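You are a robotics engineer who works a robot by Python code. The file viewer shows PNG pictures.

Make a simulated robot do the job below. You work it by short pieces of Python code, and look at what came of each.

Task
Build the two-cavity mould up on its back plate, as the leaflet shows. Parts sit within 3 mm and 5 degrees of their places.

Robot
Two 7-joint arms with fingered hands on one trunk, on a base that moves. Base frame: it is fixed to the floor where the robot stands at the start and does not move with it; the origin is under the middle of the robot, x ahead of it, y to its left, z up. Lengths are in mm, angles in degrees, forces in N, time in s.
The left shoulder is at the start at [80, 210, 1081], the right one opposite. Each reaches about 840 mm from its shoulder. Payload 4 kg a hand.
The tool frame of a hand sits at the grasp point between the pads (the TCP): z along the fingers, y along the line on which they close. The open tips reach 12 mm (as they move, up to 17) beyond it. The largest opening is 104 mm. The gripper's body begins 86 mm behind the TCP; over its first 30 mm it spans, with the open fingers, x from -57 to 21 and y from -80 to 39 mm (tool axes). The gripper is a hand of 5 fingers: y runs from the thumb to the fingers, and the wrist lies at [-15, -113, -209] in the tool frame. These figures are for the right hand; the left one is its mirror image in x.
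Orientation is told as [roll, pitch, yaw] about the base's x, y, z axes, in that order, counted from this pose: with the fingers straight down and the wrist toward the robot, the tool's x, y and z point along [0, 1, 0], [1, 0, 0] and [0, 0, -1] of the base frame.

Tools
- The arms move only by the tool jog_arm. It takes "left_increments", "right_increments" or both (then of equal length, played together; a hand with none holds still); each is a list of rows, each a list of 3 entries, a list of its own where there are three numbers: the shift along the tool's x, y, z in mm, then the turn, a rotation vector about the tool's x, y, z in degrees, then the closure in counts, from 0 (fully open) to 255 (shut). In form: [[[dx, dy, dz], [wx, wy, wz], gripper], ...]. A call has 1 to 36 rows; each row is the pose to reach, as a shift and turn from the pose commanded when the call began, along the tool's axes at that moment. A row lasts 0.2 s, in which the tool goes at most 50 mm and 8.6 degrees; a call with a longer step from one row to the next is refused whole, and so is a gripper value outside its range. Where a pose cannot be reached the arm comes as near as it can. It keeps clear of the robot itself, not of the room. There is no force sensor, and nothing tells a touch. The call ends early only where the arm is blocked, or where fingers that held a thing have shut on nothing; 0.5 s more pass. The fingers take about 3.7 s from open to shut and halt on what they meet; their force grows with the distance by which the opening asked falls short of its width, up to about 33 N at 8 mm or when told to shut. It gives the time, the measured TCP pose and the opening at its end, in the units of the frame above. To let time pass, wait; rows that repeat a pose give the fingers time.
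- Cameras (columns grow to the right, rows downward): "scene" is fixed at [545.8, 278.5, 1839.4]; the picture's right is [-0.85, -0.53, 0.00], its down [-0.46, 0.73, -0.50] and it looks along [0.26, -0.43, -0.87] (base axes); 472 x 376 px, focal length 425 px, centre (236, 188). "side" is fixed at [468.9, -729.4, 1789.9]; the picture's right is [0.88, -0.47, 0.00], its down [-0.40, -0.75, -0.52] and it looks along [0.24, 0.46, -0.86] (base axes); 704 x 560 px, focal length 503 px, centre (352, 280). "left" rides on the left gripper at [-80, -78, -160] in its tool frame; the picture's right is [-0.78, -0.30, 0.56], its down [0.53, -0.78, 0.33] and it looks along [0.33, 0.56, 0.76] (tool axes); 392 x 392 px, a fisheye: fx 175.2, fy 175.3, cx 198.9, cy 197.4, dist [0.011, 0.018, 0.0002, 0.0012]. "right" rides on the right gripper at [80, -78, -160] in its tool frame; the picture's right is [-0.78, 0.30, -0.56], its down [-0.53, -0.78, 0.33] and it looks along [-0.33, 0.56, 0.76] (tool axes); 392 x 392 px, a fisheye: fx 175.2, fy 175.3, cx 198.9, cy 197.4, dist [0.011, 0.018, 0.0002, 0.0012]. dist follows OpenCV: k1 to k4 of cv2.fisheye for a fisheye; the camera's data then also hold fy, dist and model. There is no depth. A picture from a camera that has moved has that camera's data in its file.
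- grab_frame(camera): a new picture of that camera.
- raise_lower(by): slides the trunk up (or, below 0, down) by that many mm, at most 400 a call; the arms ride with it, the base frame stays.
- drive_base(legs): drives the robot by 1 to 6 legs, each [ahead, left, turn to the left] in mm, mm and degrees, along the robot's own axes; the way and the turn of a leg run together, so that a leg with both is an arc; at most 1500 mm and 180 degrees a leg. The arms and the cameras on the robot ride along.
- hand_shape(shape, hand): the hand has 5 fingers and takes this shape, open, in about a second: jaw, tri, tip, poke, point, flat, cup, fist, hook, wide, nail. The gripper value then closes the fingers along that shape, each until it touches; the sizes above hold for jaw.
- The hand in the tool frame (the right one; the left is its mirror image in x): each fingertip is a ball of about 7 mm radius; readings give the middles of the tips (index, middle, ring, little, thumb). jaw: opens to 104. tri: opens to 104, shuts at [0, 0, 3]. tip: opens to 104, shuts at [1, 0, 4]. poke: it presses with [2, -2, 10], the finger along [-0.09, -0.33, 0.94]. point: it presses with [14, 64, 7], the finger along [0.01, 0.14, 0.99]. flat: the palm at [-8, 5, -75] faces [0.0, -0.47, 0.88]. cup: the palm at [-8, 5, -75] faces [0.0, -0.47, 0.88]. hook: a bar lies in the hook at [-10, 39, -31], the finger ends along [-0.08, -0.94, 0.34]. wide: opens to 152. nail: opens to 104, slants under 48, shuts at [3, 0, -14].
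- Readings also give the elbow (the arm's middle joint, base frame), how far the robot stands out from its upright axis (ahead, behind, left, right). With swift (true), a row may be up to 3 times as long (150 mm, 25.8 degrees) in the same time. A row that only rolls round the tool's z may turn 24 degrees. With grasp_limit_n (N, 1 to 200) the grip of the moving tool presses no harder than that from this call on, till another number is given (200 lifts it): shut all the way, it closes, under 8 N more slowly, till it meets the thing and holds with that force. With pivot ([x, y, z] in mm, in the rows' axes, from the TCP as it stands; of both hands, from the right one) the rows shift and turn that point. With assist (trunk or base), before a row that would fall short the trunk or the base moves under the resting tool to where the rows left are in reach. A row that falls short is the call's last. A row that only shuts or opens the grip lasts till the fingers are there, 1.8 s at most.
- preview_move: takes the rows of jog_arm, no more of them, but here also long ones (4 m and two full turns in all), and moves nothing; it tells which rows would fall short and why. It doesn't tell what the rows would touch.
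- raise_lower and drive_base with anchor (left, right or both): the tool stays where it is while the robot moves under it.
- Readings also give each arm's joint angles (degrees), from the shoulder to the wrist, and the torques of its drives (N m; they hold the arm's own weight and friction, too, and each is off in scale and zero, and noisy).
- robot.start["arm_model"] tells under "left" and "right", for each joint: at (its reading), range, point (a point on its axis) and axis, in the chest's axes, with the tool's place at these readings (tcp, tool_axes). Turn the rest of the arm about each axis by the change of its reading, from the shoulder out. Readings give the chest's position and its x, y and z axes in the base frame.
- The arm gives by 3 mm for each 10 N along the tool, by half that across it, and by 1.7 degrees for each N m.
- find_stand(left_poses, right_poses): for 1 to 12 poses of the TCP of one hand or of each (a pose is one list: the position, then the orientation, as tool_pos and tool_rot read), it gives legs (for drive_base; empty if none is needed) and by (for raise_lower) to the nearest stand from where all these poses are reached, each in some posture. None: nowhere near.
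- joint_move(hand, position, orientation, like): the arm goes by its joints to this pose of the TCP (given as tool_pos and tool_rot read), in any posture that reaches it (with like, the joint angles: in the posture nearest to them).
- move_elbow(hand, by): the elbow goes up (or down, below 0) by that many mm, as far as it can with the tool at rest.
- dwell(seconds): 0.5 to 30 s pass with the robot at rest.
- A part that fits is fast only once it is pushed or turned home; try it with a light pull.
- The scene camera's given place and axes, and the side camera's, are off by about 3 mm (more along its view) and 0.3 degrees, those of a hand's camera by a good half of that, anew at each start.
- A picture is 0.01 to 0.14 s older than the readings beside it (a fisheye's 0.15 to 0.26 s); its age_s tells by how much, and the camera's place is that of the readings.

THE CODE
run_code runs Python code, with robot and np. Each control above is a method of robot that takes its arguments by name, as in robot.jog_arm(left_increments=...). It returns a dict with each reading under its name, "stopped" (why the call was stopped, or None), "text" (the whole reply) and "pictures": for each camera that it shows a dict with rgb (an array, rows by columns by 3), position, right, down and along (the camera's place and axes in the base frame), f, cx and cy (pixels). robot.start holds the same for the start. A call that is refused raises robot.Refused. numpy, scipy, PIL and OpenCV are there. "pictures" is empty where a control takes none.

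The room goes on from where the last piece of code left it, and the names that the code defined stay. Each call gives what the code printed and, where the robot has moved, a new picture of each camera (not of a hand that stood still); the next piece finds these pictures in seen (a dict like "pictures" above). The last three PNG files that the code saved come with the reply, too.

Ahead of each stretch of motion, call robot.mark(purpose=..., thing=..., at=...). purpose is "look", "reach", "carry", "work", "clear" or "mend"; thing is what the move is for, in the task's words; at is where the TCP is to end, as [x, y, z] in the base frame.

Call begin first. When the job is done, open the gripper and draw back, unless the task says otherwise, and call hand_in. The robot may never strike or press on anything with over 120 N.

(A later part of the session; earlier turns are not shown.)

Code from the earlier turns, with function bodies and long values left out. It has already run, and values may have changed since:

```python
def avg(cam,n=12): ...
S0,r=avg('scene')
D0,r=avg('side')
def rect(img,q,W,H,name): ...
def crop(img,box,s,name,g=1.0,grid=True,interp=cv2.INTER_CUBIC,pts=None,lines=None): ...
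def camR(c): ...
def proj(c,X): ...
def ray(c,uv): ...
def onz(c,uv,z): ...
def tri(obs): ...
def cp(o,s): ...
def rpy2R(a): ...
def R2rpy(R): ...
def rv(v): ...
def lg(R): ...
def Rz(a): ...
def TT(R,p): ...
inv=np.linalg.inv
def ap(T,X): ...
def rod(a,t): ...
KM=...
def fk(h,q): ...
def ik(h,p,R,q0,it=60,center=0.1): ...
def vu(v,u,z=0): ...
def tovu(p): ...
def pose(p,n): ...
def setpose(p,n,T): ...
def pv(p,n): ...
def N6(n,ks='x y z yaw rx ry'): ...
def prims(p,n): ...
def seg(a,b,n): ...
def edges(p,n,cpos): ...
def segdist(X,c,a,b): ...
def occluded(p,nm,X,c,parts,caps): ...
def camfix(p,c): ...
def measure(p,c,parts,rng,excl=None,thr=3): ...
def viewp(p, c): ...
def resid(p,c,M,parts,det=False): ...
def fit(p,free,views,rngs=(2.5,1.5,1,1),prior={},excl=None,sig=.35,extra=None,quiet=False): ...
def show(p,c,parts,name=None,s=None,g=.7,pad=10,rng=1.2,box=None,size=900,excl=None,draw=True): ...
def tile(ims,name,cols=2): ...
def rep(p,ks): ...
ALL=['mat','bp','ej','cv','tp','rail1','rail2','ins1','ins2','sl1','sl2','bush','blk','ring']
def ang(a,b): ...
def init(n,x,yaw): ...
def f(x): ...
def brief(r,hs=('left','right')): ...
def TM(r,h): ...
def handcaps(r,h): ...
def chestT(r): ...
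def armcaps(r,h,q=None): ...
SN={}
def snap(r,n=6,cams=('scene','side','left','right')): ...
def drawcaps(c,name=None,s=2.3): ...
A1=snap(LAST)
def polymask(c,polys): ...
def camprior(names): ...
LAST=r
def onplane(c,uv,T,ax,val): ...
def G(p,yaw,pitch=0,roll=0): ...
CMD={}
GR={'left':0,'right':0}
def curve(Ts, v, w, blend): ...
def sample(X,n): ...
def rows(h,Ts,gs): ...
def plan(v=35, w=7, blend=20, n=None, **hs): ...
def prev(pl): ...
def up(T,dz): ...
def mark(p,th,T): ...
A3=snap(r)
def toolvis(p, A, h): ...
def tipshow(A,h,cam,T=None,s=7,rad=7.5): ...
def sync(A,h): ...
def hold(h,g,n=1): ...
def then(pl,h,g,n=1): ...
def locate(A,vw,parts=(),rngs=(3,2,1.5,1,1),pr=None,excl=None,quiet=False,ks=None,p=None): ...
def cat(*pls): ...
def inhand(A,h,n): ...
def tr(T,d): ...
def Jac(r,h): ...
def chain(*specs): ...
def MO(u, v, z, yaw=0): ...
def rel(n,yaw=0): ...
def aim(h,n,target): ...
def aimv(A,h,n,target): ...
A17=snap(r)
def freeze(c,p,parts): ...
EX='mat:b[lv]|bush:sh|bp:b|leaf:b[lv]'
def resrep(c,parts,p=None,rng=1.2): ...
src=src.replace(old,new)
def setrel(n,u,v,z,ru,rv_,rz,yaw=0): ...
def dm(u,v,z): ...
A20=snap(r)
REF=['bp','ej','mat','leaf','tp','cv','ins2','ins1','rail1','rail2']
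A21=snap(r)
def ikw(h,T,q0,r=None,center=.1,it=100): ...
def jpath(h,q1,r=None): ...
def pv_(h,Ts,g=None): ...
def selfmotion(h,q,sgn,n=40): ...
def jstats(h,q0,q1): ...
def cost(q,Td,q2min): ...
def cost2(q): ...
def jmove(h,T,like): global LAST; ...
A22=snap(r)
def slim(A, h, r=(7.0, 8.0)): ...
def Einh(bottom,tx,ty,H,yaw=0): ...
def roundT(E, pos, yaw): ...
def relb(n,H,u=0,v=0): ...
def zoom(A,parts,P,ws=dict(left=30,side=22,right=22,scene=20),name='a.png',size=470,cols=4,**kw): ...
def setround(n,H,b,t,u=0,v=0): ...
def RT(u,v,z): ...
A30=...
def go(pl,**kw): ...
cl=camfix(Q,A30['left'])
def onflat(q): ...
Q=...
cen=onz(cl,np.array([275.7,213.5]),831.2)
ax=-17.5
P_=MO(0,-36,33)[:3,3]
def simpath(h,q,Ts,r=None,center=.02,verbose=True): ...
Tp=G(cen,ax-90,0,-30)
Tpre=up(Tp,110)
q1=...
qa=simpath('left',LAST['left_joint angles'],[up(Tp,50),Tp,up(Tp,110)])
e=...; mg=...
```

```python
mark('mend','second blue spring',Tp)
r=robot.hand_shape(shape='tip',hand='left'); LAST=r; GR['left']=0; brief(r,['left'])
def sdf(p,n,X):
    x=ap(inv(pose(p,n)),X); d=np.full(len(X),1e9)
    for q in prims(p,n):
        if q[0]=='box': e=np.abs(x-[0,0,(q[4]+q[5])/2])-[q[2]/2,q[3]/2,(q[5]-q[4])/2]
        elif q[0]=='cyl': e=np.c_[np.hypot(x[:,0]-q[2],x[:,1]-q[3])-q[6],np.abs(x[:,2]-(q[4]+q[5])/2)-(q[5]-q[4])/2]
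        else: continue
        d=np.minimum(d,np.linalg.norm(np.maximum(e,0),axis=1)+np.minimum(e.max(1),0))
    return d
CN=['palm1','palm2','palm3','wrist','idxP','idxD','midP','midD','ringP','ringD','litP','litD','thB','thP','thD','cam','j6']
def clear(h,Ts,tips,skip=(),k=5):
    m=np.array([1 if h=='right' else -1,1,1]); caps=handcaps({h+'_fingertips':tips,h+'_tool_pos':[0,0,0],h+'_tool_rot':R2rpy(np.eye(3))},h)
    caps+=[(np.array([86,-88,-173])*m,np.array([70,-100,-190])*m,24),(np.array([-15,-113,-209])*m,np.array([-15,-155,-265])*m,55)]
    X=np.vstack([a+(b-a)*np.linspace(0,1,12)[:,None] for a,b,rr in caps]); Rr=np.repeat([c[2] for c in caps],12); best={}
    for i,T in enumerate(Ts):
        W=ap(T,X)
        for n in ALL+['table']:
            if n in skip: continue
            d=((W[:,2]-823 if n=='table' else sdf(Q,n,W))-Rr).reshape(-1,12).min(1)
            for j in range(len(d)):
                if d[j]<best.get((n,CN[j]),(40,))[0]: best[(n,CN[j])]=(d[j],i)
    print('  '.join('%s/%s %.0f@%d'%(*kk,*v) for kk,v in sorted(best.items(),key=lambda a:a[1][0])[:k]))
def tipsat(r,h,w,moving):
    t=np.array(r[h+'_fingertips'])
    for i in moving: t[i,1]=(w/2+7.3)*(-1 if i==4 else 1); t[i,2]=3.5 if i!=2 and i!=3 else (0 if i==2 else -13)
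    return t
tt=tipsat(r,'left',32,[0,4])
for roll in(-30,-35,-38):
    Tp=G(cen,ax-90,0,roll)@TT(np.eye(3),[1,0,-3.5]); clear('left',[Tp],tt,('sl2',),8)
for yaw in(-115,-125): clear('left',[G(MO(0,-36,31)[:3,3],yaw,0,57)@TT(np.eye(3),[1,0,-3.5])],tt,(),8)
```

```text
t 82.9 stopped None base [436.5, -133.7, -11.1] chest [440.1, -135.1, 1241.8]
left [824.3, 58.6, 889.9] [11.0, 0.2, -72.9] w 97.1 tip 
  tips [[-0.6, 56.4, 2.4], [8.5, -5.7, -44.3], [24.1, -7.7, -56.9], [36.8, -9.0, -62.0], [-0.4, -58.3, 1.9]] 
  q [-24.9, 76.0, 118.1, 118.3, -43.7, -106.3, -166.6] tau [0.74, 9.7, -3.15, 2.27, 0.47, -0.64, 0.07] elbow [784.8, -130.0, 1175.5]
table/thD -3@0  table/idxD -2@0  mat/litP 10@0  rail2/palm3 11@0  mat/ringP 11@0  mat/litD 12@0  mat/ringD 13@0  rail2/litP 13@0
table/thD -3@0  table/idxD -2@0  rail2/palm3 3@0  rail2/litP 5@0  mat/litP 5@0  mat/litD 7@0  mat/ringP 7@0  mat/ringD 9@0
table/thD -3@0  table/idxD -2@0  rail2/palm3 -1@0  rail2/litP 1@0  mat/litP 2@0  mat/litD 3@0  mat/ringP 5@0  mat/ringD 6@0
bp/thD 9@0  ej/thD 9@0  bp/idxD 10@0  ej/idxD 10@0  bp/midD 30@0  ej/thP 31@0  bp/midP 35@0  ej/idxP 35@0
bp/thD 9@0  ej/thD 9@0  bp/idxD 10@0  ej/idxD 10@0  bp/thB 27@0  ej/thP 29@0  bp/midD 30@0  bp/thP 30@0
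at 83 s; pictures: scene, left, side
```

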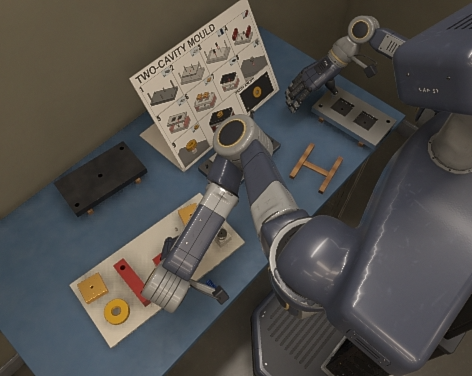

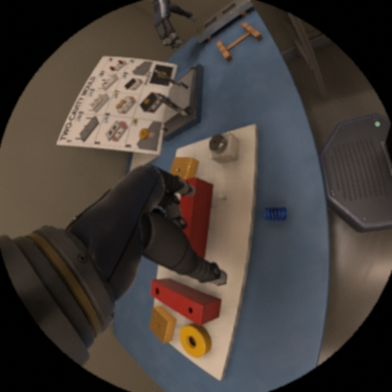

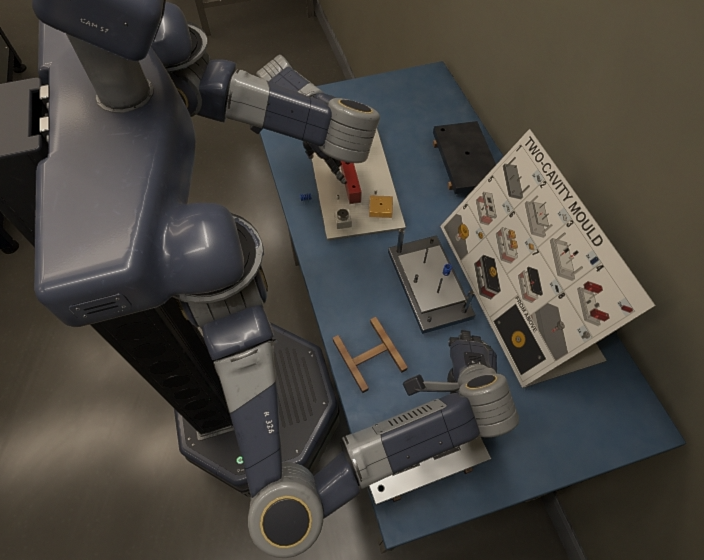

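```python
def pickT(cen,ax): return G(cen+Rz(ax)@[3,0,0],ax-90,0,-28)@TT(np.eye(3),[.6,0,-3.6])
Tp=pickT(cen+[0,0,.2],ax)
pl=plan(v=25,blend=10,left=([up(Tp,45),up(Tp,16)],172)); clear('left',pl['left'][0],r['left_fingertips'],(),6)
r=go(pl); A31=snap(r); slim(A31,'left')
Q=locate(A31,{'left':['ring','bush','blk']+REF,'right':REF},[])
z=Rz(ax)@[1,0,0]; Q['sl_H']=26;Q['sl_r']=8; setpose(Q,'sl2',TT(rv(np.cross([0,0,1],z)*90),cen+13*z))
zoom(A31,['sl2'],cen,ws=dict(left=22,side=12,right=12,scene=12),rng=0)
print(ap(inv(toolvis(Q,A31,'left')),cen+3*z+[0,0,16]))
```

```text
rail2/idxD 11@0  table/thD 15@10  table/idxD 16@10  rail2/litP 24@10  rail2/palm3 24@10  mat/idxD 26@10
t 87.6 stopped None base [436.5, -133.7, -11.1] chest [438.4, -135.4, 1240.4]
left [762.0, 52.7, 850.7] [-28.2, 0.2, -107.5] w 35.6 tip 
  tips [[0.2, 23.5, 4.1], [9.0, -4.7, -47.1], [25.3, -7.1, -55.4], [35.1, -8.1, -61.5], [0.1, -24.7, 3.0]] 
  q [-20.4, 76.8, 121.3, 86.2, -92.4, -101.3, -157.2] tau [0.83, 11.86, -3.22, 1.84, -0.11, -0.81, -0.04] elbow [799.3, -111.1, 1182.1]
   left meas-cmd [0.12 0.88 0.4 ] [0.25 0.13 0.  ]
!! ["left joints allow a turn about the tool's z of: [40.0, -130.0]"]
fit n [910, 1615] rms px [0.229, 0.172]
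  L31 [ 0.03 -3.86 -2.75 -0.    0.03  0.01] sd [0.14 0.15 0.13 0.02 0.02 0.03]
  R31 [ 0.24 -0.7   0.99  0.04 -0.03  0.03] sd [0.09 0.08 0.05 0.01 0.01 0.01]
  tool left [761.57  52.06 855.08] [ -28.15    0.06 -107.46] vis-cmd [-0.31  0.24  4.78] [0.1  0.13 0.04]
  tool right [ 788.56 -529.28  904.56] [-0.04 -0.14 54.07] vis-cmd [ 0.23  0.88 -0.44] [ 0.09 -0.11  0.07]
[2.08 0.14 7.82]
at 88 s; pictures: scene, left, side, a.png
```

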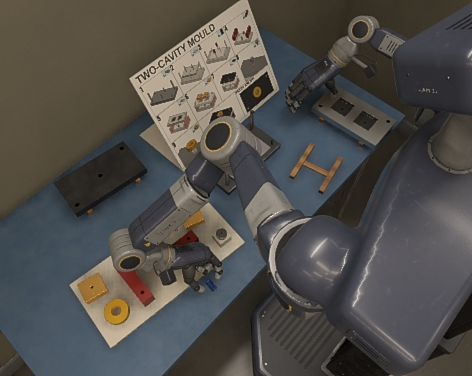

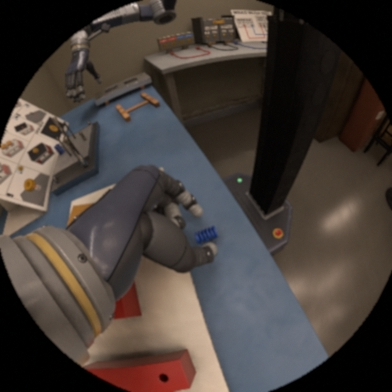

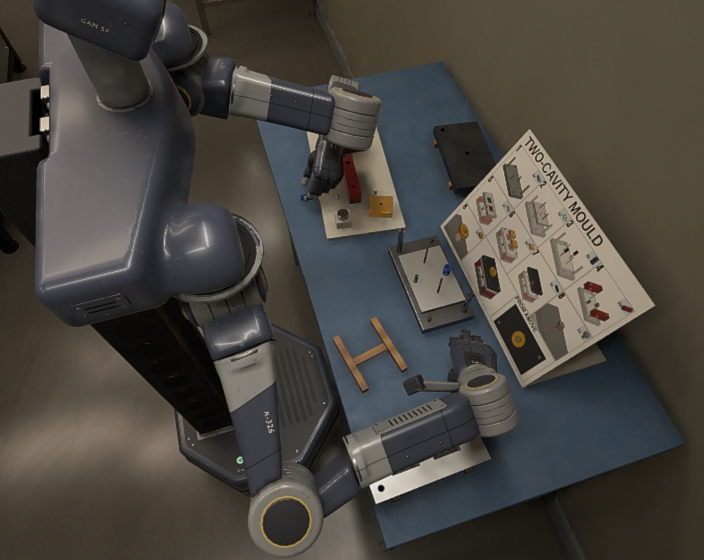

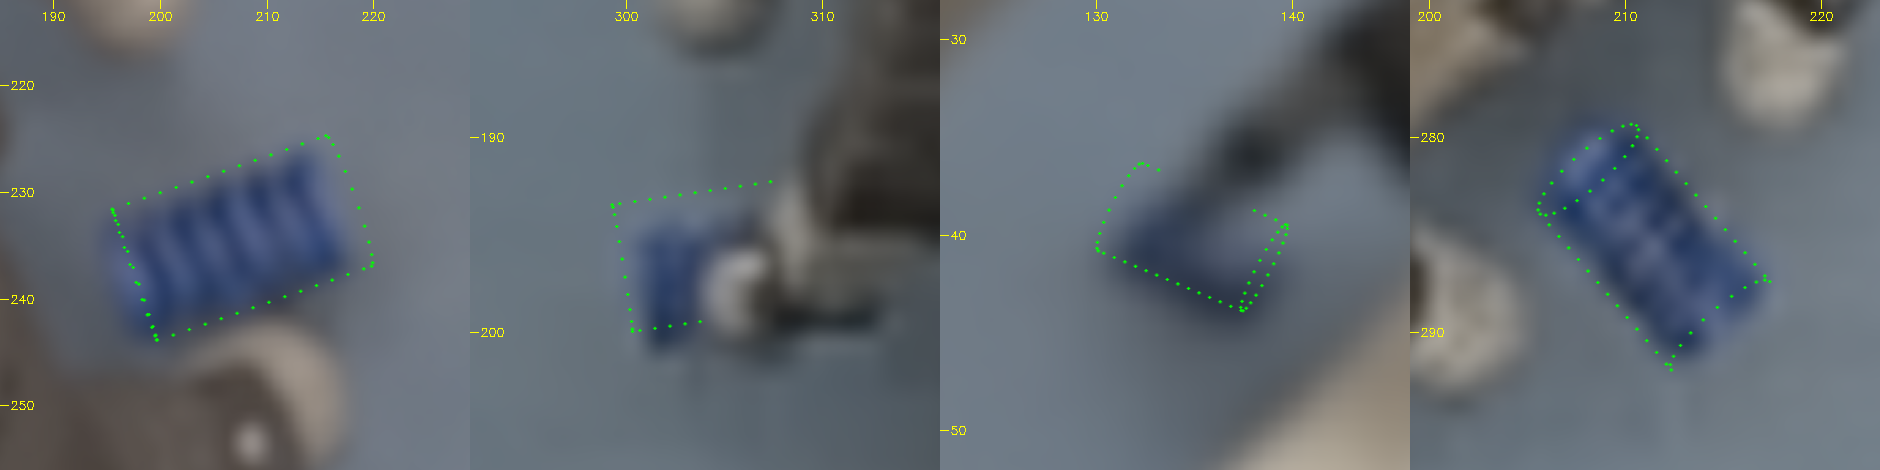

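```python
def blob(c,P,w):
    cc=camfix(Q,c); u=proj(cc,P); x0,y0=(u-w).astype(int); a=c['avg'][y0:y0+2*w+1,x0:x0+2*w+1]
    f=(a[...,2]-a[...,0])/(a.sum(-1)+1); f=np.clip(f-np.median(np.r_[f[0],f[-1],f[:,0],f[:,-1]])-.03,0,.06)
    yy,xx=np.mgrid[:f.shape[0],:f.shape[1]]; return cc,np.array([(f*xx).sum()/f.sum()+x0+.5,(f*yy).sum()/f.sum()+y0+.5])
ob=[blob(A30['left'],cen,16),blob(A30['side'],cen,9),blob(A30['right'],cen,7),blob(A31['scene'],cen,9)]
print(tri(ob)); print(tri([ob[0],ob[1],ob[3]]))
show(Q,A31['left'],['ring','bush','blk']+REF,'a.png',size=1100,excl=EX)
tile([tipshow(A31,'left',c,TM(A31['r'],'left')) for c in('side','scene','right')],'b.png',3)
```

```text
(array([758.36,  52.09, 827.38]), array([ 0.57, -0.16,  0.21, -0.05,  0.42, -0.  ,  0.34,  0.31]))
(array([758.74,  52.09, 827.67]), array([ 0.21, -0.1 ,  0.34, -0.18,  0.2 ,  0.2 ]))
at 88 s; pictures: a.png, b.png
```

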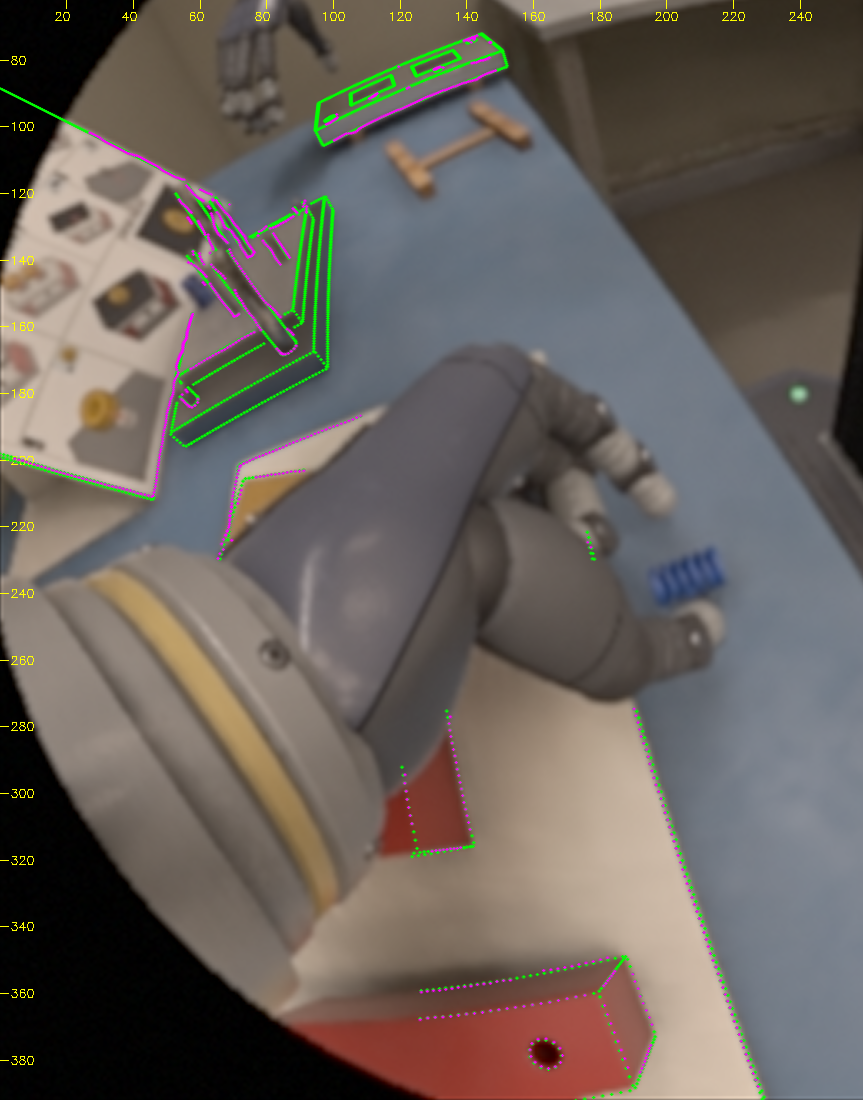

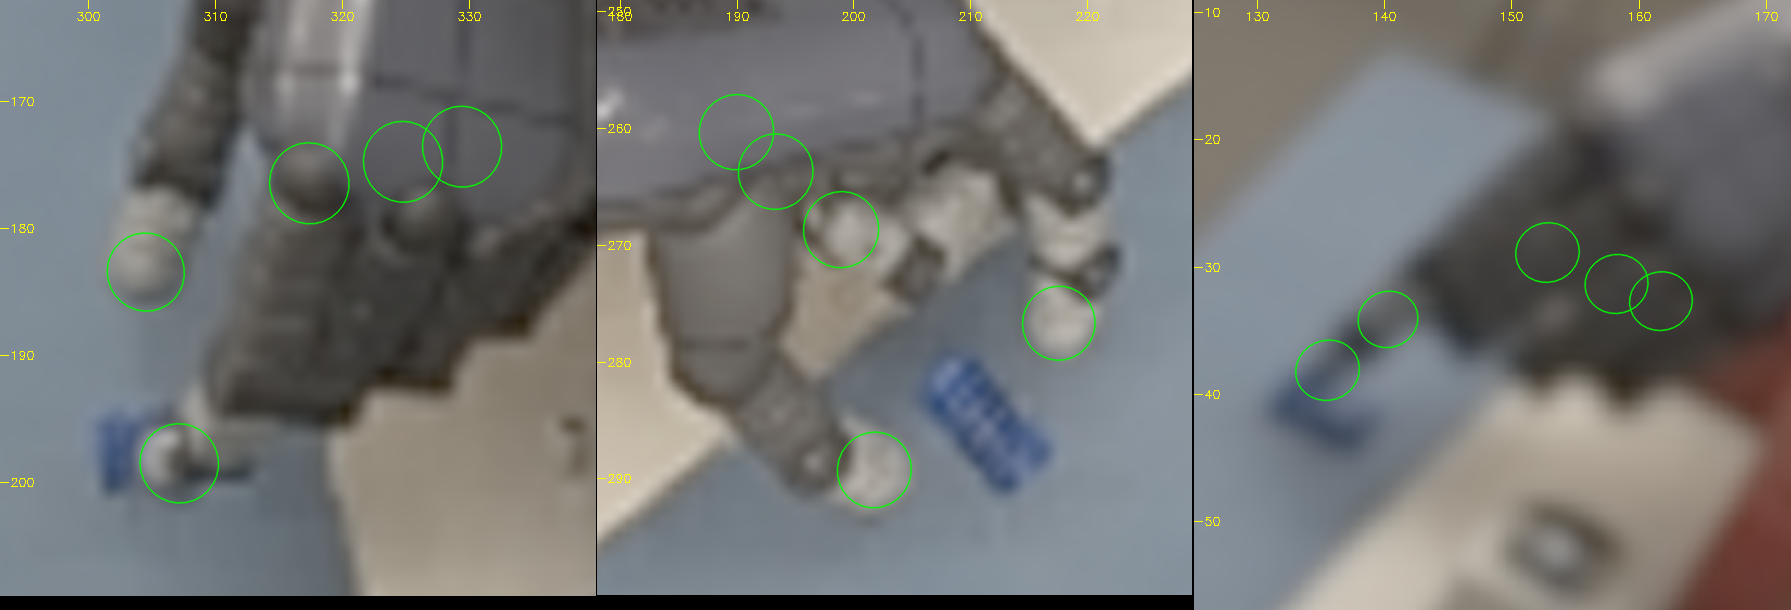

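```python
for k in N6('L31'): Q[k]=0
show(Q,A31['left'],['ring','bush','blk','sl2']+REF,'a.png',size=1100,excl=EX,rng=0)
LO=['rail1','rail2','ins1','ins2','ring','bush','mat']
tile([show(Q,A31[c],LO,size=800,excl=EX,rng=0) for c in('scene','side')],'b.png')
T=inv(TM(A31['r'],'left'))@TT(camR(A31['left']),A31['left']['position']); print(T[:3,3],lg(T[:3,:3]))
```

```text
[ -79.35  -79.19 -160.14] [ -38.7   -38.62 -143.55]
at 88 s; pictures: a.png, b.png
```

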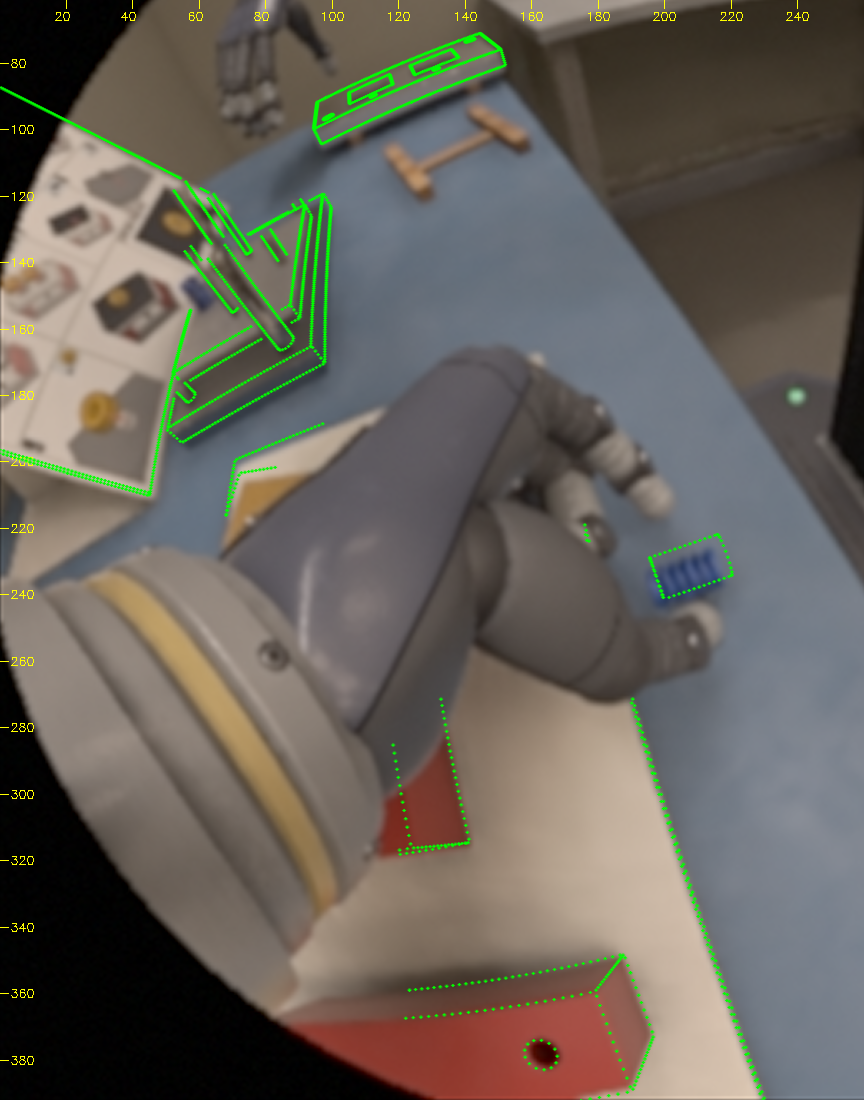

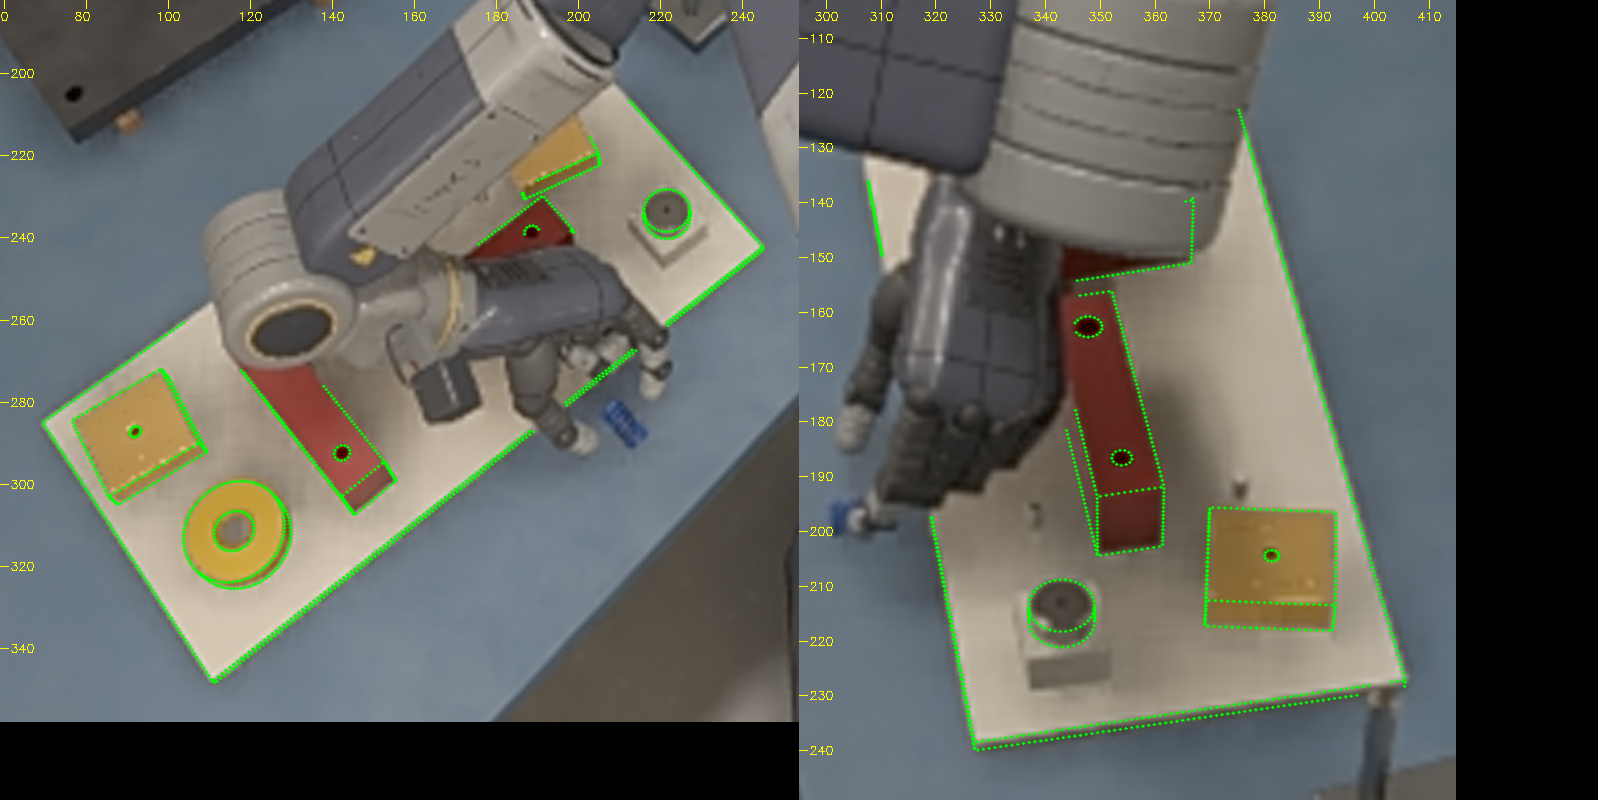

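```python
A32=snap(LAST,cams=('left',)); slim(A32,'left')
print(np.abs(A32['left']['avg']-A31['left']['avg']).mean(),A32['left']['age_s'],A31['left']['age_s'],A32['left']['position'],A31['left']['position'])
Q=locate(A32,{'left':['ring','bush','blk']+REF},[])
for k,A in SN.items():
    if 'L%d.x'%k in Q: print(k,'L',pv(Q,'L%d'%k),'world',camR(A['left'])@pv(Q,'L%d'%k)[:3],toolvis(Q,A,'left')[:3,3]-A['r']['left_tool_pos'])
```

```text
0.3989744 0.194 0.194 [ 791.1  125.9 1029.6] [ 791.1  125.9 1029.6]
fit n [911] rms px [0.229]
  L32 [ 0.05 -3.88 -2.75 -0.    0.03  0.01] sd [0.13 0.15 0.13 0.02 0.02 0.03]
  tool left [761.57  52.06 855.09] [ -28.15    0.06 -107.45] vis-cmd [-0.31  0.24  4.79] [0.1  0.12 0.05]
1 L [ 1.43 -0.31  0.15  0.03 -0.02 -0.04] world [-0.33 -1.19 -0.81] [ 0.77 -0.04  0.57]
2 L [-0.88 -0.79 -0.49  0.03 -0.04  0.06] world [ 0.61 -0.02  1.13] [0.89 0.58 0.15]
3 L [ 0.77  0.34 -0.03 -0.08  0.02 -0.03] world [-0.54  0.39 -0.52] [-0.09 -0.03 -0.45]
4 L [-0.17  0.6   0.38  0.03 -0.01 -0.  ] world [ 0.5   0.35 -0.39] [-0.21  0.44  0.59]
6 L [-0.31  0.02  1.06  0.07 -0.04 -0.01] world [ 0.76 -0.49 -0.64] [-0.15  0.04  0.39]
7 L [ 0.08  0.63  0.22  0.04 -0.   -0.04] world [ 0.23  0.46 -0.43] [-0.38  0.53  0.63]
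8 L [-0.01  0.8   0.22  0.02  0.01 -0.01] world [ 0.36  0.61 -0.42] [-0.24  0.62  0.6 ]
9 L [ 0.07  0.72  0.26  0.04  0.01 -0.02] world [ 0.29  0.53 -0.47] [-0.28  0.45  0.76]
10 L [-0.02  0.66  0.25  0.02  0.   -0.03] world [ 0.34  0.47 -0.4 ] [-0.31  0.62  0.64]
11 L [-0.06  0.57  0.24  0.02  0.   -0.03] world [ 0.34  0.39 -0.33] [-0.31  0.44  0.7 ]
12 L [-0.02  0.65  0.27  0.02  0.   -0.02] world [ 0.35  0.46 -0.41] [-0.23  0.52  0.61]
13 L [ 0.04  0.69  0.26  0.04 -0.   -0.04] world [ 0.31  0.5  -0.45] [-0.38  0.59  0.61]
14 L [-0.03  0.65  0.35  0.04  0.01 -0.02] world [ 0.39  0.41 -0.46] [-0.27  0.44  0.57]
15 L [ 0.07  0.74  0.25  0.04  0.01 -0.03] world [ 0.29  0.55 -0.47] [-0.35  0.6   0.57]
16 L [-0.11  0.7   0.28  0.02  0.01 -0.02] world [ 0.45  0.48 -0.39] [-0.24  0.55  0.63]
17 L [ 1.96  0.02 -0.74  0.1   0.07 -0.11] world [-1.96  0.51 -0.54] [-1.24  0.06 -0.49]
18 L [ 2.05 -0.04 -0.87  0.11  0.07 -0.12] world [-2.12  0.53 -0.47] [-1.37 -0.01 -0.4 ]
19 L [ 1.68  0.3  -0.38  0.09  0.07 -0.09] world [-1.47  0.57 -0.75] [-0.87  0.12 -0.71]
20 L [ 2.    0.08 -0.77  0.11  0.07 -0.11] world [-1.99  0.58 -0.56] [-1.31  0.12 -0.46]
21 L [ 1.34 -0.55 -0.66 -0.04  0.07 -0.15] world [-1.59 -0.08 -0.06] [-1.04  0.04 -0.12]
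22 L [ 0.96 -0.65  0.09  0.05  0.   -0.1 ] world [-0.96 -0.53 -0.38] [-1.21  0.36 -0.29]
23 L [ 0.76 -0.57 -0.18  0.07  0.05 -0.04] world [-0.89 -0.36 -0.09] [-1.33  0.5   0.18]
24 L [-0.01  0.45 -0.68  0.01  0.02  0.05] world [-0.16  0.71  0.38] [-0.61  0.7   0.8 ]
25 L [ 2.87  1.67  0.55 -0.04  0.16 -0.15] world [-1.08  1.84 -2.6 ] [-0.84  0.28 -1.23]
26 L [ 1.   -0.18 -0.34  0.04  0.05 -0.19] world [-0.94  0.48 -0.21] [-1.08  0.58  0.91]
27 L [ 2.36  0.85 -0.58 -0.02  0.13 -0.18] world [-1.38  1.85 -1.15] [-1.09  1.59  0.56]
28 L [ 0.44  0.84 -0.62  0.02  0.05 -0.07] world [-0.32  1.08 -0.07] [-2.06  0.76  0.12]
29 L [ 1.95 -0.12 -2.2  -0.07  0.04  0.05] world [-2.79  0.94  0.17] [-1.28 -0.2  -0.28]
30 L [ 2.24  0.41  1.09  0.08  0.19 -0.09] world [-0.79  0.16 -2.39] [-2.14 -0.06 -1.92]
31 L [0 0 0 0 0 0] world [0. 0. 0.] [ 1.13  0.51 -0.04]
32 L [ 0.05 -3.88 -2.75 -0.    0.03  0.01] world [-1.48 -1.08  4.39] [-0.43 -0.64  4.39]
at 88 s; pictures: none, as the robot has not moved
```

```python
_go3=go
def go(pl,settle=1,**kw):
    return _go3({h:(a[0]+[a[0][-1]]*settle,list(a[1])+[a[1][-1]]*settle) for h,a in pl.items()},**kw)
cen=np.array([757.6,52.9,831.0]); CMD['left'][:3,3]+=[-.6,.4,.4]
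Tp=pickT(cen,ax)
r=go(plan(v=8,left=([Tp],180))); A33=snap(r); slim(A33,'left')
Q=locate(A33,{'left':['ring','bush','blk']+REF},[])
setpose(Q,'sl2',TT(rv(np.cross([0,0,1],z)*90),cen+13*z))
print(ap(toolvis(Q,A33,'left'),r['left_fingertips'])[[0,4]], ap(inv(toolvis(Q,A33,'left')),cen+3*z))
zoom(A33,['sl2'],cen,ws=dict(left=26,side=14,right=12,scene=14),rng=0)
```

```text
t 89.1 stopped None base [436.5, -133.7, -11.1] chest [438.2, -135.6, 1240.4]
left [764.1, 49.8, 833.4] [-28.1, 0.2, -107.5] w 29.2 tip 
  tips [[0.0, 21.7, 3.7], [9.0, -4.7, -47.1], [25.3, -7.1, -55.4], [36.8, -7.4, -61.3], [0.0, -22.8, 2.1]] 
  q [-19.8, 74.9, 122.3, 83.6, -90.8, -100.0, -156.1] tau [1.13, 11.44, -3.29, 1.41, -0.22, -0.95, 0.04] elbow [798.8, -104.9, 1171.9]
   left meas-cmd [ 1.52 -1.53 -0.5 ] [0.22 0.04 0.  ]
!! ["left joints allow a turn about the tool's z of: [30.0, -130.0]"]
fit n [862] rms px [0.253]
  L33 [ 1.4  -1.11 -0.99 -0.07  0.08 -0.08] sd [0.11 0.12 0.11 0.02 0.02 0.03]
  tool left [762.42  50.49 835.88] [ -28.12    0.11 -107.33] vis-cmd [-0.15 -0.84  1.99] [0.14 0.08 0.17]
[[754.3   30.3  832.58]
 [768.27  72.55 834.07]] [ 0.25 -0.85  5.4 ]
at 89 s; pictures: scene, left, side, a.png
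```

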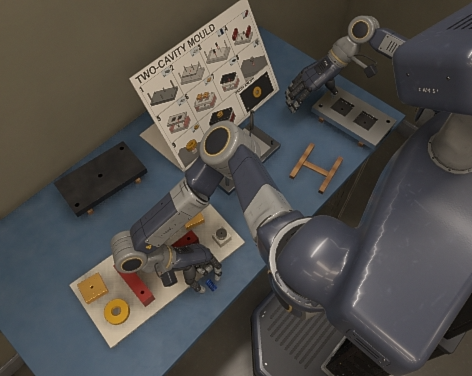

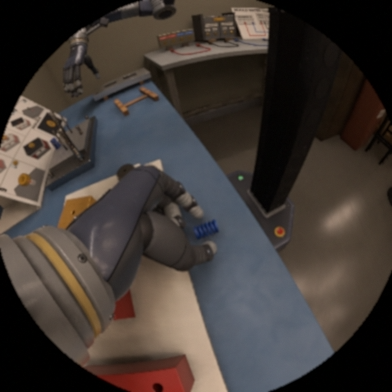

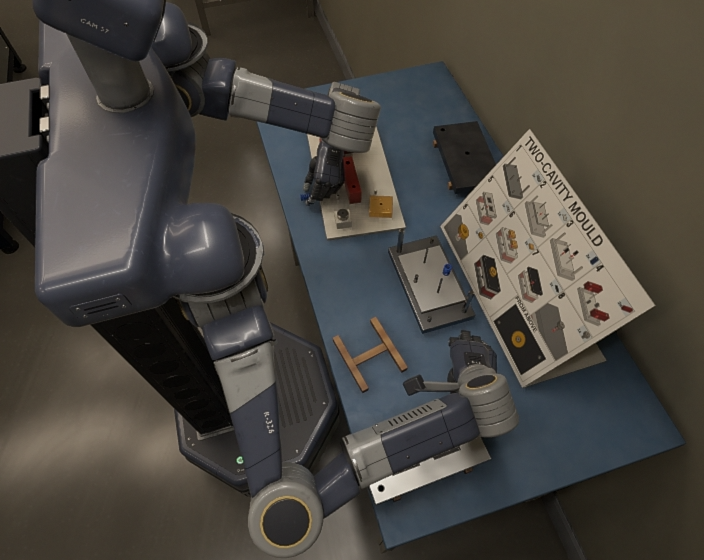

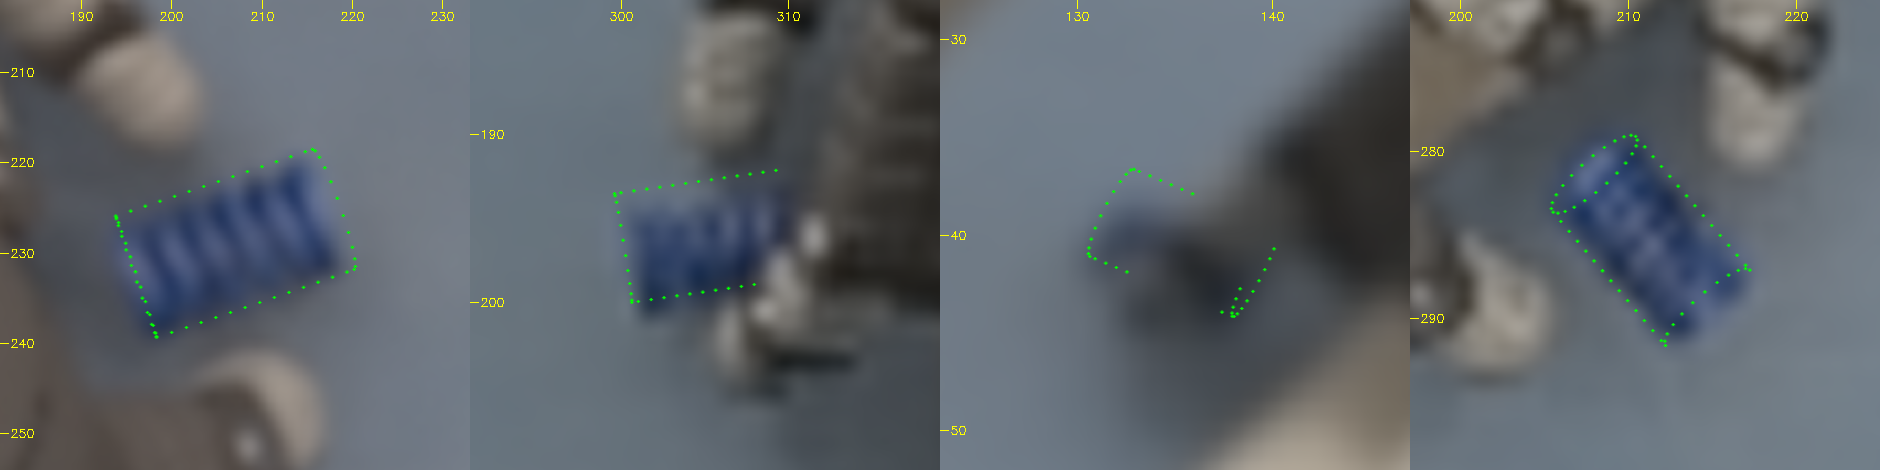

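```python
src=src.replace("if k in('mat','leaf'): return","if k in('mat','leaf','tab'): return"); exec(src)
tc=np.array([onz(camfix(Q,D0),np.array(uv),822) for uv in [(251,99),(443,61),(684,443),(389,549)]])
q=dict(Q); setpose(q,'tab',TT(Rz(79),tc.mean(0))); q.update(tab_L=1200,tab_W=597,tab_H=30)
vw=[(c,['tab']) for c in(S0,D0,A1['left'],A1['right'],A3['left'],A21['left'],A22['right'],A30['left'])]
q=fit(q,N6('tab','x y z yaw')+['tab_L','tab_W'],vw,rngs=(3,2,1.5,1,1),excl='tab:b[lv]'); rep(q,N6('tab','x y z yaw')+['tab_L','tab_W'])
for c,_ in vw: resrep(c,['tab'],q)
q=fit(Q,['mat_H'],[(c,['mat']) for c in(D0,A17['right'],A20['right'],A21['right'],A22['right'])],rngs=(1,1),excl='mat:b[tv]'); rep(q,['mat_H'])
q=fit(Q,['bp_H'],[(c,['bp']) for c in(D0,S0,A22['right'],A21['left'],A22['left'])],rngs=(1.5,1,1),excl='bp:(b[tv]|pil|g|dw)'); rep(q,['bp_H'])
tile([tipshow(A33,'left',c,TM(A33['r'],'left')) for c in('side','scene')],'b.png',2)
```

```text
fit n [712, 672, 511, 272, 430, 417, 716, 545] rms px [0.111, 0.149, 0.116, 0.19, 0.201, 0.152, 0.189, 0.129]
tab.x=956.42(0.06)  tab.y=-180.20(0.05)  tab.z=817.97(0.06)  tab.yaw=78.81(0.01)  tab_L=1199.33(0.11)  tab_W=600.59(0.11)
['S'] tab:bt0 -0.24±0.12(46)  tab:bt1f -0.00±0.09(255)  tab:bl1 -0.26±0.27(175)  tab:bt2 0.04±0.15(205)  tab:bt3 -0.07±0.17(206)
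['D'] tab:bt0 0.12±0.09(234)  tab:bt2f 0.02±0.11(228)  tab:bt3 0.03±0.36(212)
['L', 'L1'] tab:bt0 -0.04±0.08(154)  tab:bt1 0.11±0.20(202)  tab:bt3 -0.02±0.21(155)
['R', 'R1'] tab:bt1 -0.16±0.41(71)  tab:bt2 -0.13±0.18(160)  tab:bt3 0.18±0.48(45)
['L', 'L3'] tab:bt0 -0.04±0.09(43)  tab:bt1 0.06±0.24(260)  tab:bt2 -0.21±0.33(112)  tab:bt3 -0.36±0.64(19)
['L', 'L21'] tab:bt1 -0.02±0.15(282)  tab:bt2 -0.03±0.34(108)  tab:bt3 0.35±0.11(30)
['R', 'R22'] tab:bt0 0.11±0.09(153)  tab:bt1 -0.25±0.10(380)  tab:bt2 0.12±0.12(131)  tab:bt3 0.18±0.35(53)
['L', 'L30'] tab:bt0 0.02±0.09(113)  tab:bt1f 0.11±0.14(313)  tab:bt2 -0.04±0.28(93)  tab:bt3 0.17±0.57(30)
fit n [226, 1, 30, 8, 66] rms px [0.234, 0.248, 0.109, 0.247, 0.188]
mat_H=9.30(0.15)
fit n [126, 125, 106, 63, 113] rms px [0.112, 0.121, 0.119, 0.081, 0.103]
bp_H=19.11(0.08)
at 89 s; pictures: b.png
```

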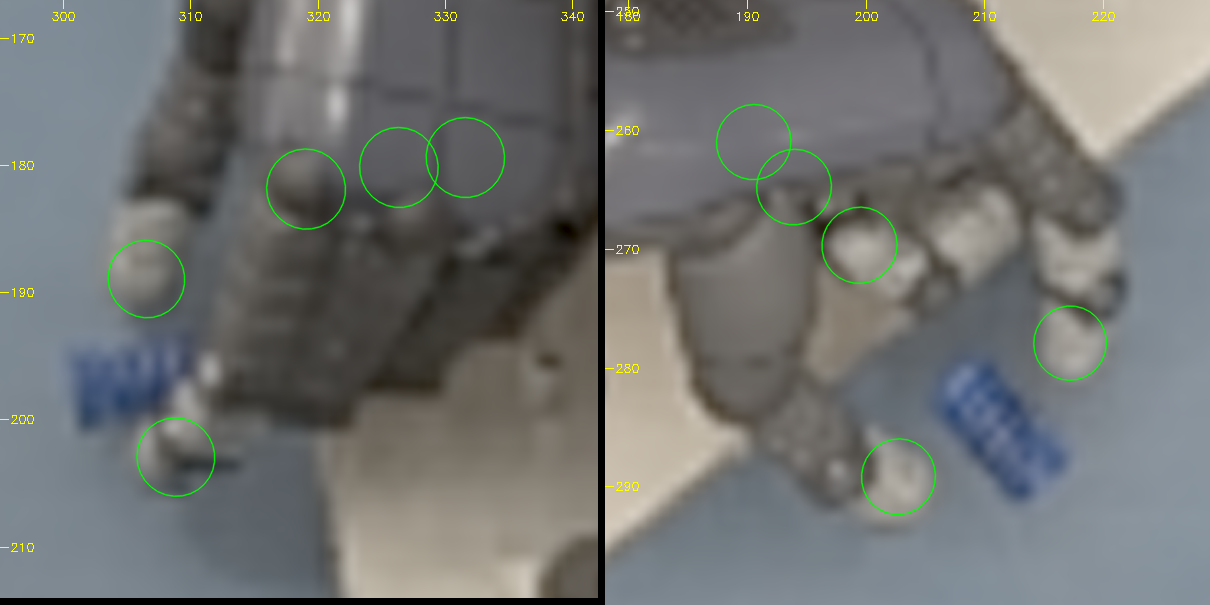

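```python
ZT=819.3; Q.update(mat_H=10,bp_H=20)
import inspect
cen=np.array([758.5,52.1,827.4]); CMD['left'][:3,3]=[762.7,50.4,834.8]
Tp=pickT(cen,ax)
r=go({'left':([tr(Tp,[0,0,1.5]),Tp,Tp,Tp],[182,184,255,255])},grasp_limit_n=6)
A34=snap(r,cams=('left','scene','side')); slim(A34,'left')
Q=locate(A34,{'left':['ring','bush','blk']+REF},[])
setpose(Q,'sl2',TT(rv(np.cross([0,0,1],z)*90),cen+13*z)); E=inv(toolvis(Q,A34,'left'))@pose(Q,'sl2')
zoom(A34,['sl2'],cen,ws=dict(left=26,side=14,scene=14),rng=0,cols=3,size=600)
```

```text
t 91.5 stopped None base [436.5, -133.7, -11.1] chest [437.9, -135.8, 1240.4]
left [763.8, 50.1, 832.2] [-28.2, 0.2, -107.4] w 8.4 tip 
  tips [[-1.1, 11.5, 3.8], [8.4, -3.3, -55.8], [24.2, -6.4, -63.6], [35.9, -6.5, -69.5], [-0.6, -15.5, 3.1]] 
  q [-19.5, 74.5, 122.3, 83.0, -90.6, -99.9, -155.8] tau [0.82, 10.32, -2.42, 1.14, 0.16, -0.11, -0.14] elbow [798.0, -108.4, 1171.0]
   left meas-cmd [ 0.32 -0.43  1.9 ] [0.25 0.13 0.1 ]
!! ["left joints allow a turn about the tool's z of: [30.0, -130.0]"]
fit n [832] rms px [0.226]
  L34 [ 0.22 -0.6  -0.73 -0.07  0.09 -0.1 ] sd [0.11 0.12 0.11 0.02 0.02 0.03]
  tool left [763.83  51.09 833.44] [ -28.12    0.1  -107.3 ] vis-cmd [0.35 0.56 3.15] [0.14 0.08 0.2 ]
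at 91 s; pictures: scene, left, side, a.png
```

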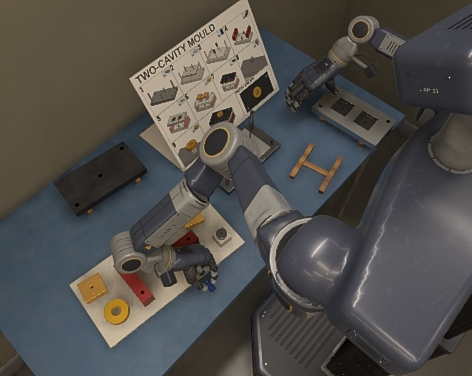

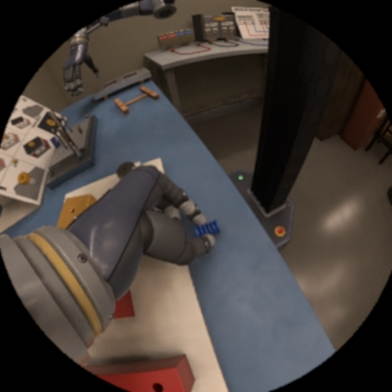

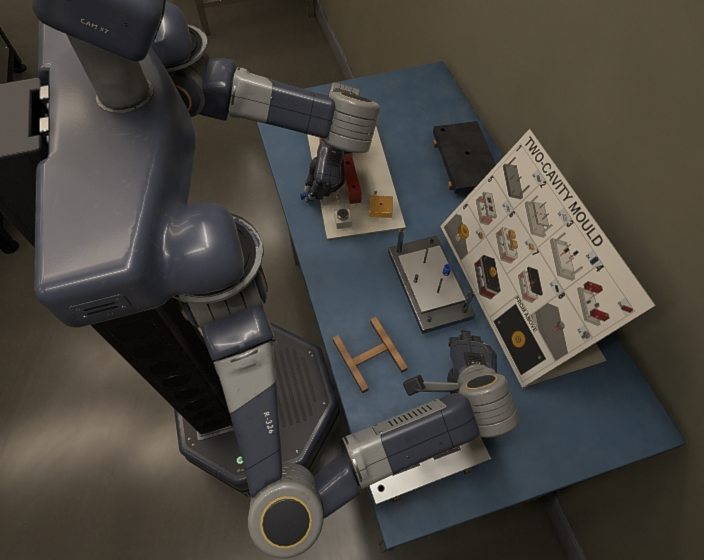

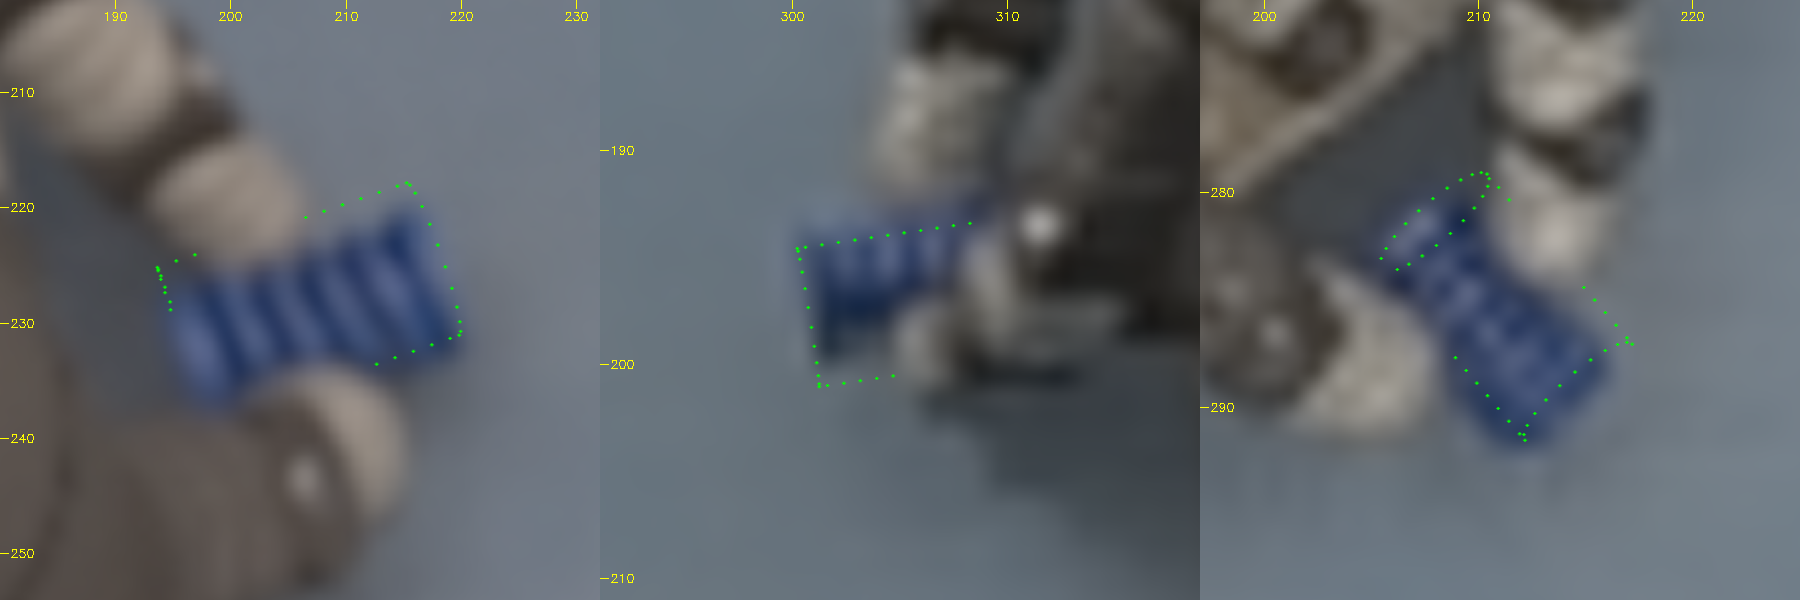

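```python
mark('carry','second blue spring',MO(0,-36,32))
r=go(plan(v=10,left=([up(CMD['left'],42)],255))); A35=snap(r); slim(A35,'left')
Q=locate(A35,{'left':['ring','bush','blk']+REF,'right':REF},[])
setpose(Q,'sl2',tr(toolvis(Q,A35,'left')@E,[0.5,2,1.5]))
Q=locate(A35,{'left':['sl2','ring','bush','blk']+REF,'right':REF+['sl2'],'side':['sl2'],'scene':['sl2']},['sl2'],rngs=(2,1.5,1)); E=inhand(A35,'left','sl2'); print(ap(E,[0,0,-13]),E[:3,2])
zoom(A35,['sl2'],ap(pose(Q,'sl2'),[0,0,-13]),ws=dict(left=26,side=14,scene=14,right=12))
```

```text
t 93.6 stopped None base [436.5, -133.7, -11.1] chest [440.0, -135.8, 1239.8]
left [765.0, 51.1, 872.7] [-28.1, 0.2, -107.4] w 8.3 tip 
  tips [[-1.4, 11.8, 5.1], [7.8, -3.2, -54.2], [24.3, -5.5, -60.7], [35.9, -6.6, -66.6], [-0.6, -15.5, 3.1]] 
  q [-21.1, 79.3, 119.5, 88.3, -94.1, -103.3, -157.6] tau [0.63, 11.22, -3.3, 1.19, -0.22, -0.88, 0.03] elbow [796.5, -113.9, 1195.2]
   left meas-cmd [1.52 0.57 0.4 ] [0.22 0.04 0.1 ]
!! ["left joints allow a turn about the tool's z of: [40.0, -120.0]"]
fit n [934, 1650] rms px [0.235, 0.169]
  L35 [ 1.7  -0.62 -0.46 -0.12 -0.04 -0.1 ] sd [0.15 0.18 0.13 0.02 0.02 0.03]
  R35 [ 0.19 -0.65  0.92  0.03 -0.02  0.02] sd [0.09 0.08 0.05 0.01 0.01 0.01]
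  tool left [763.71  51.78 874.22] [ -28.13    0.13 -107.33] vis-cmd [0.23 1.25 1.92] [0.16 0.08 0.17]
  tool right [ 788.46 -529.39  904.47] [-0.02 -0.15 54.07] vis-cmd [ 0.14  0.77 -0.53] [ 0.1  -0.11  0.07]
fit n [966, 1699, 22, 43] rms px [0.24, 0.177, 0.303, 0.286]
  sl2 [772.87  51.19 867.4   -0.01  25.15  85.42] sd [0.17 0.29 0.45 0.   1.28 1.13]
  L35 [ 1.71 -0.6  -0.46 -0.12 -0.04 -0.1 ] sd [0.15 0.17 0.13 0.02 0.02 0.03]
  R35 [ 0.19 -0.64  0.92  0.03 -0.01  0.02] sd [0.09 0.08 0.05 0.01 0.01 0.01]
  tool left [763.71  51.79 874.2 ] [ -28.13    0.13 -107.33] vis-cmd [0.23 1.26 1.91] [0.16 0.08 0.17]
  tool right [ 788.46 -529.39  904.46] [-0.03 -0.15 54.07] vis-cmd [ 0.14  0.77 -0.54] [ 0.1  -0.11  0.07]
in hand sl2 [11.08 -2.14  1.8 ] tilt [50.07 -0.92] xdir -31.24
[-0.28 -1.93  8.11] [ 0.87 -0.02 -0.49]
at 94 s; pictures: scene, left, side, a.png
```

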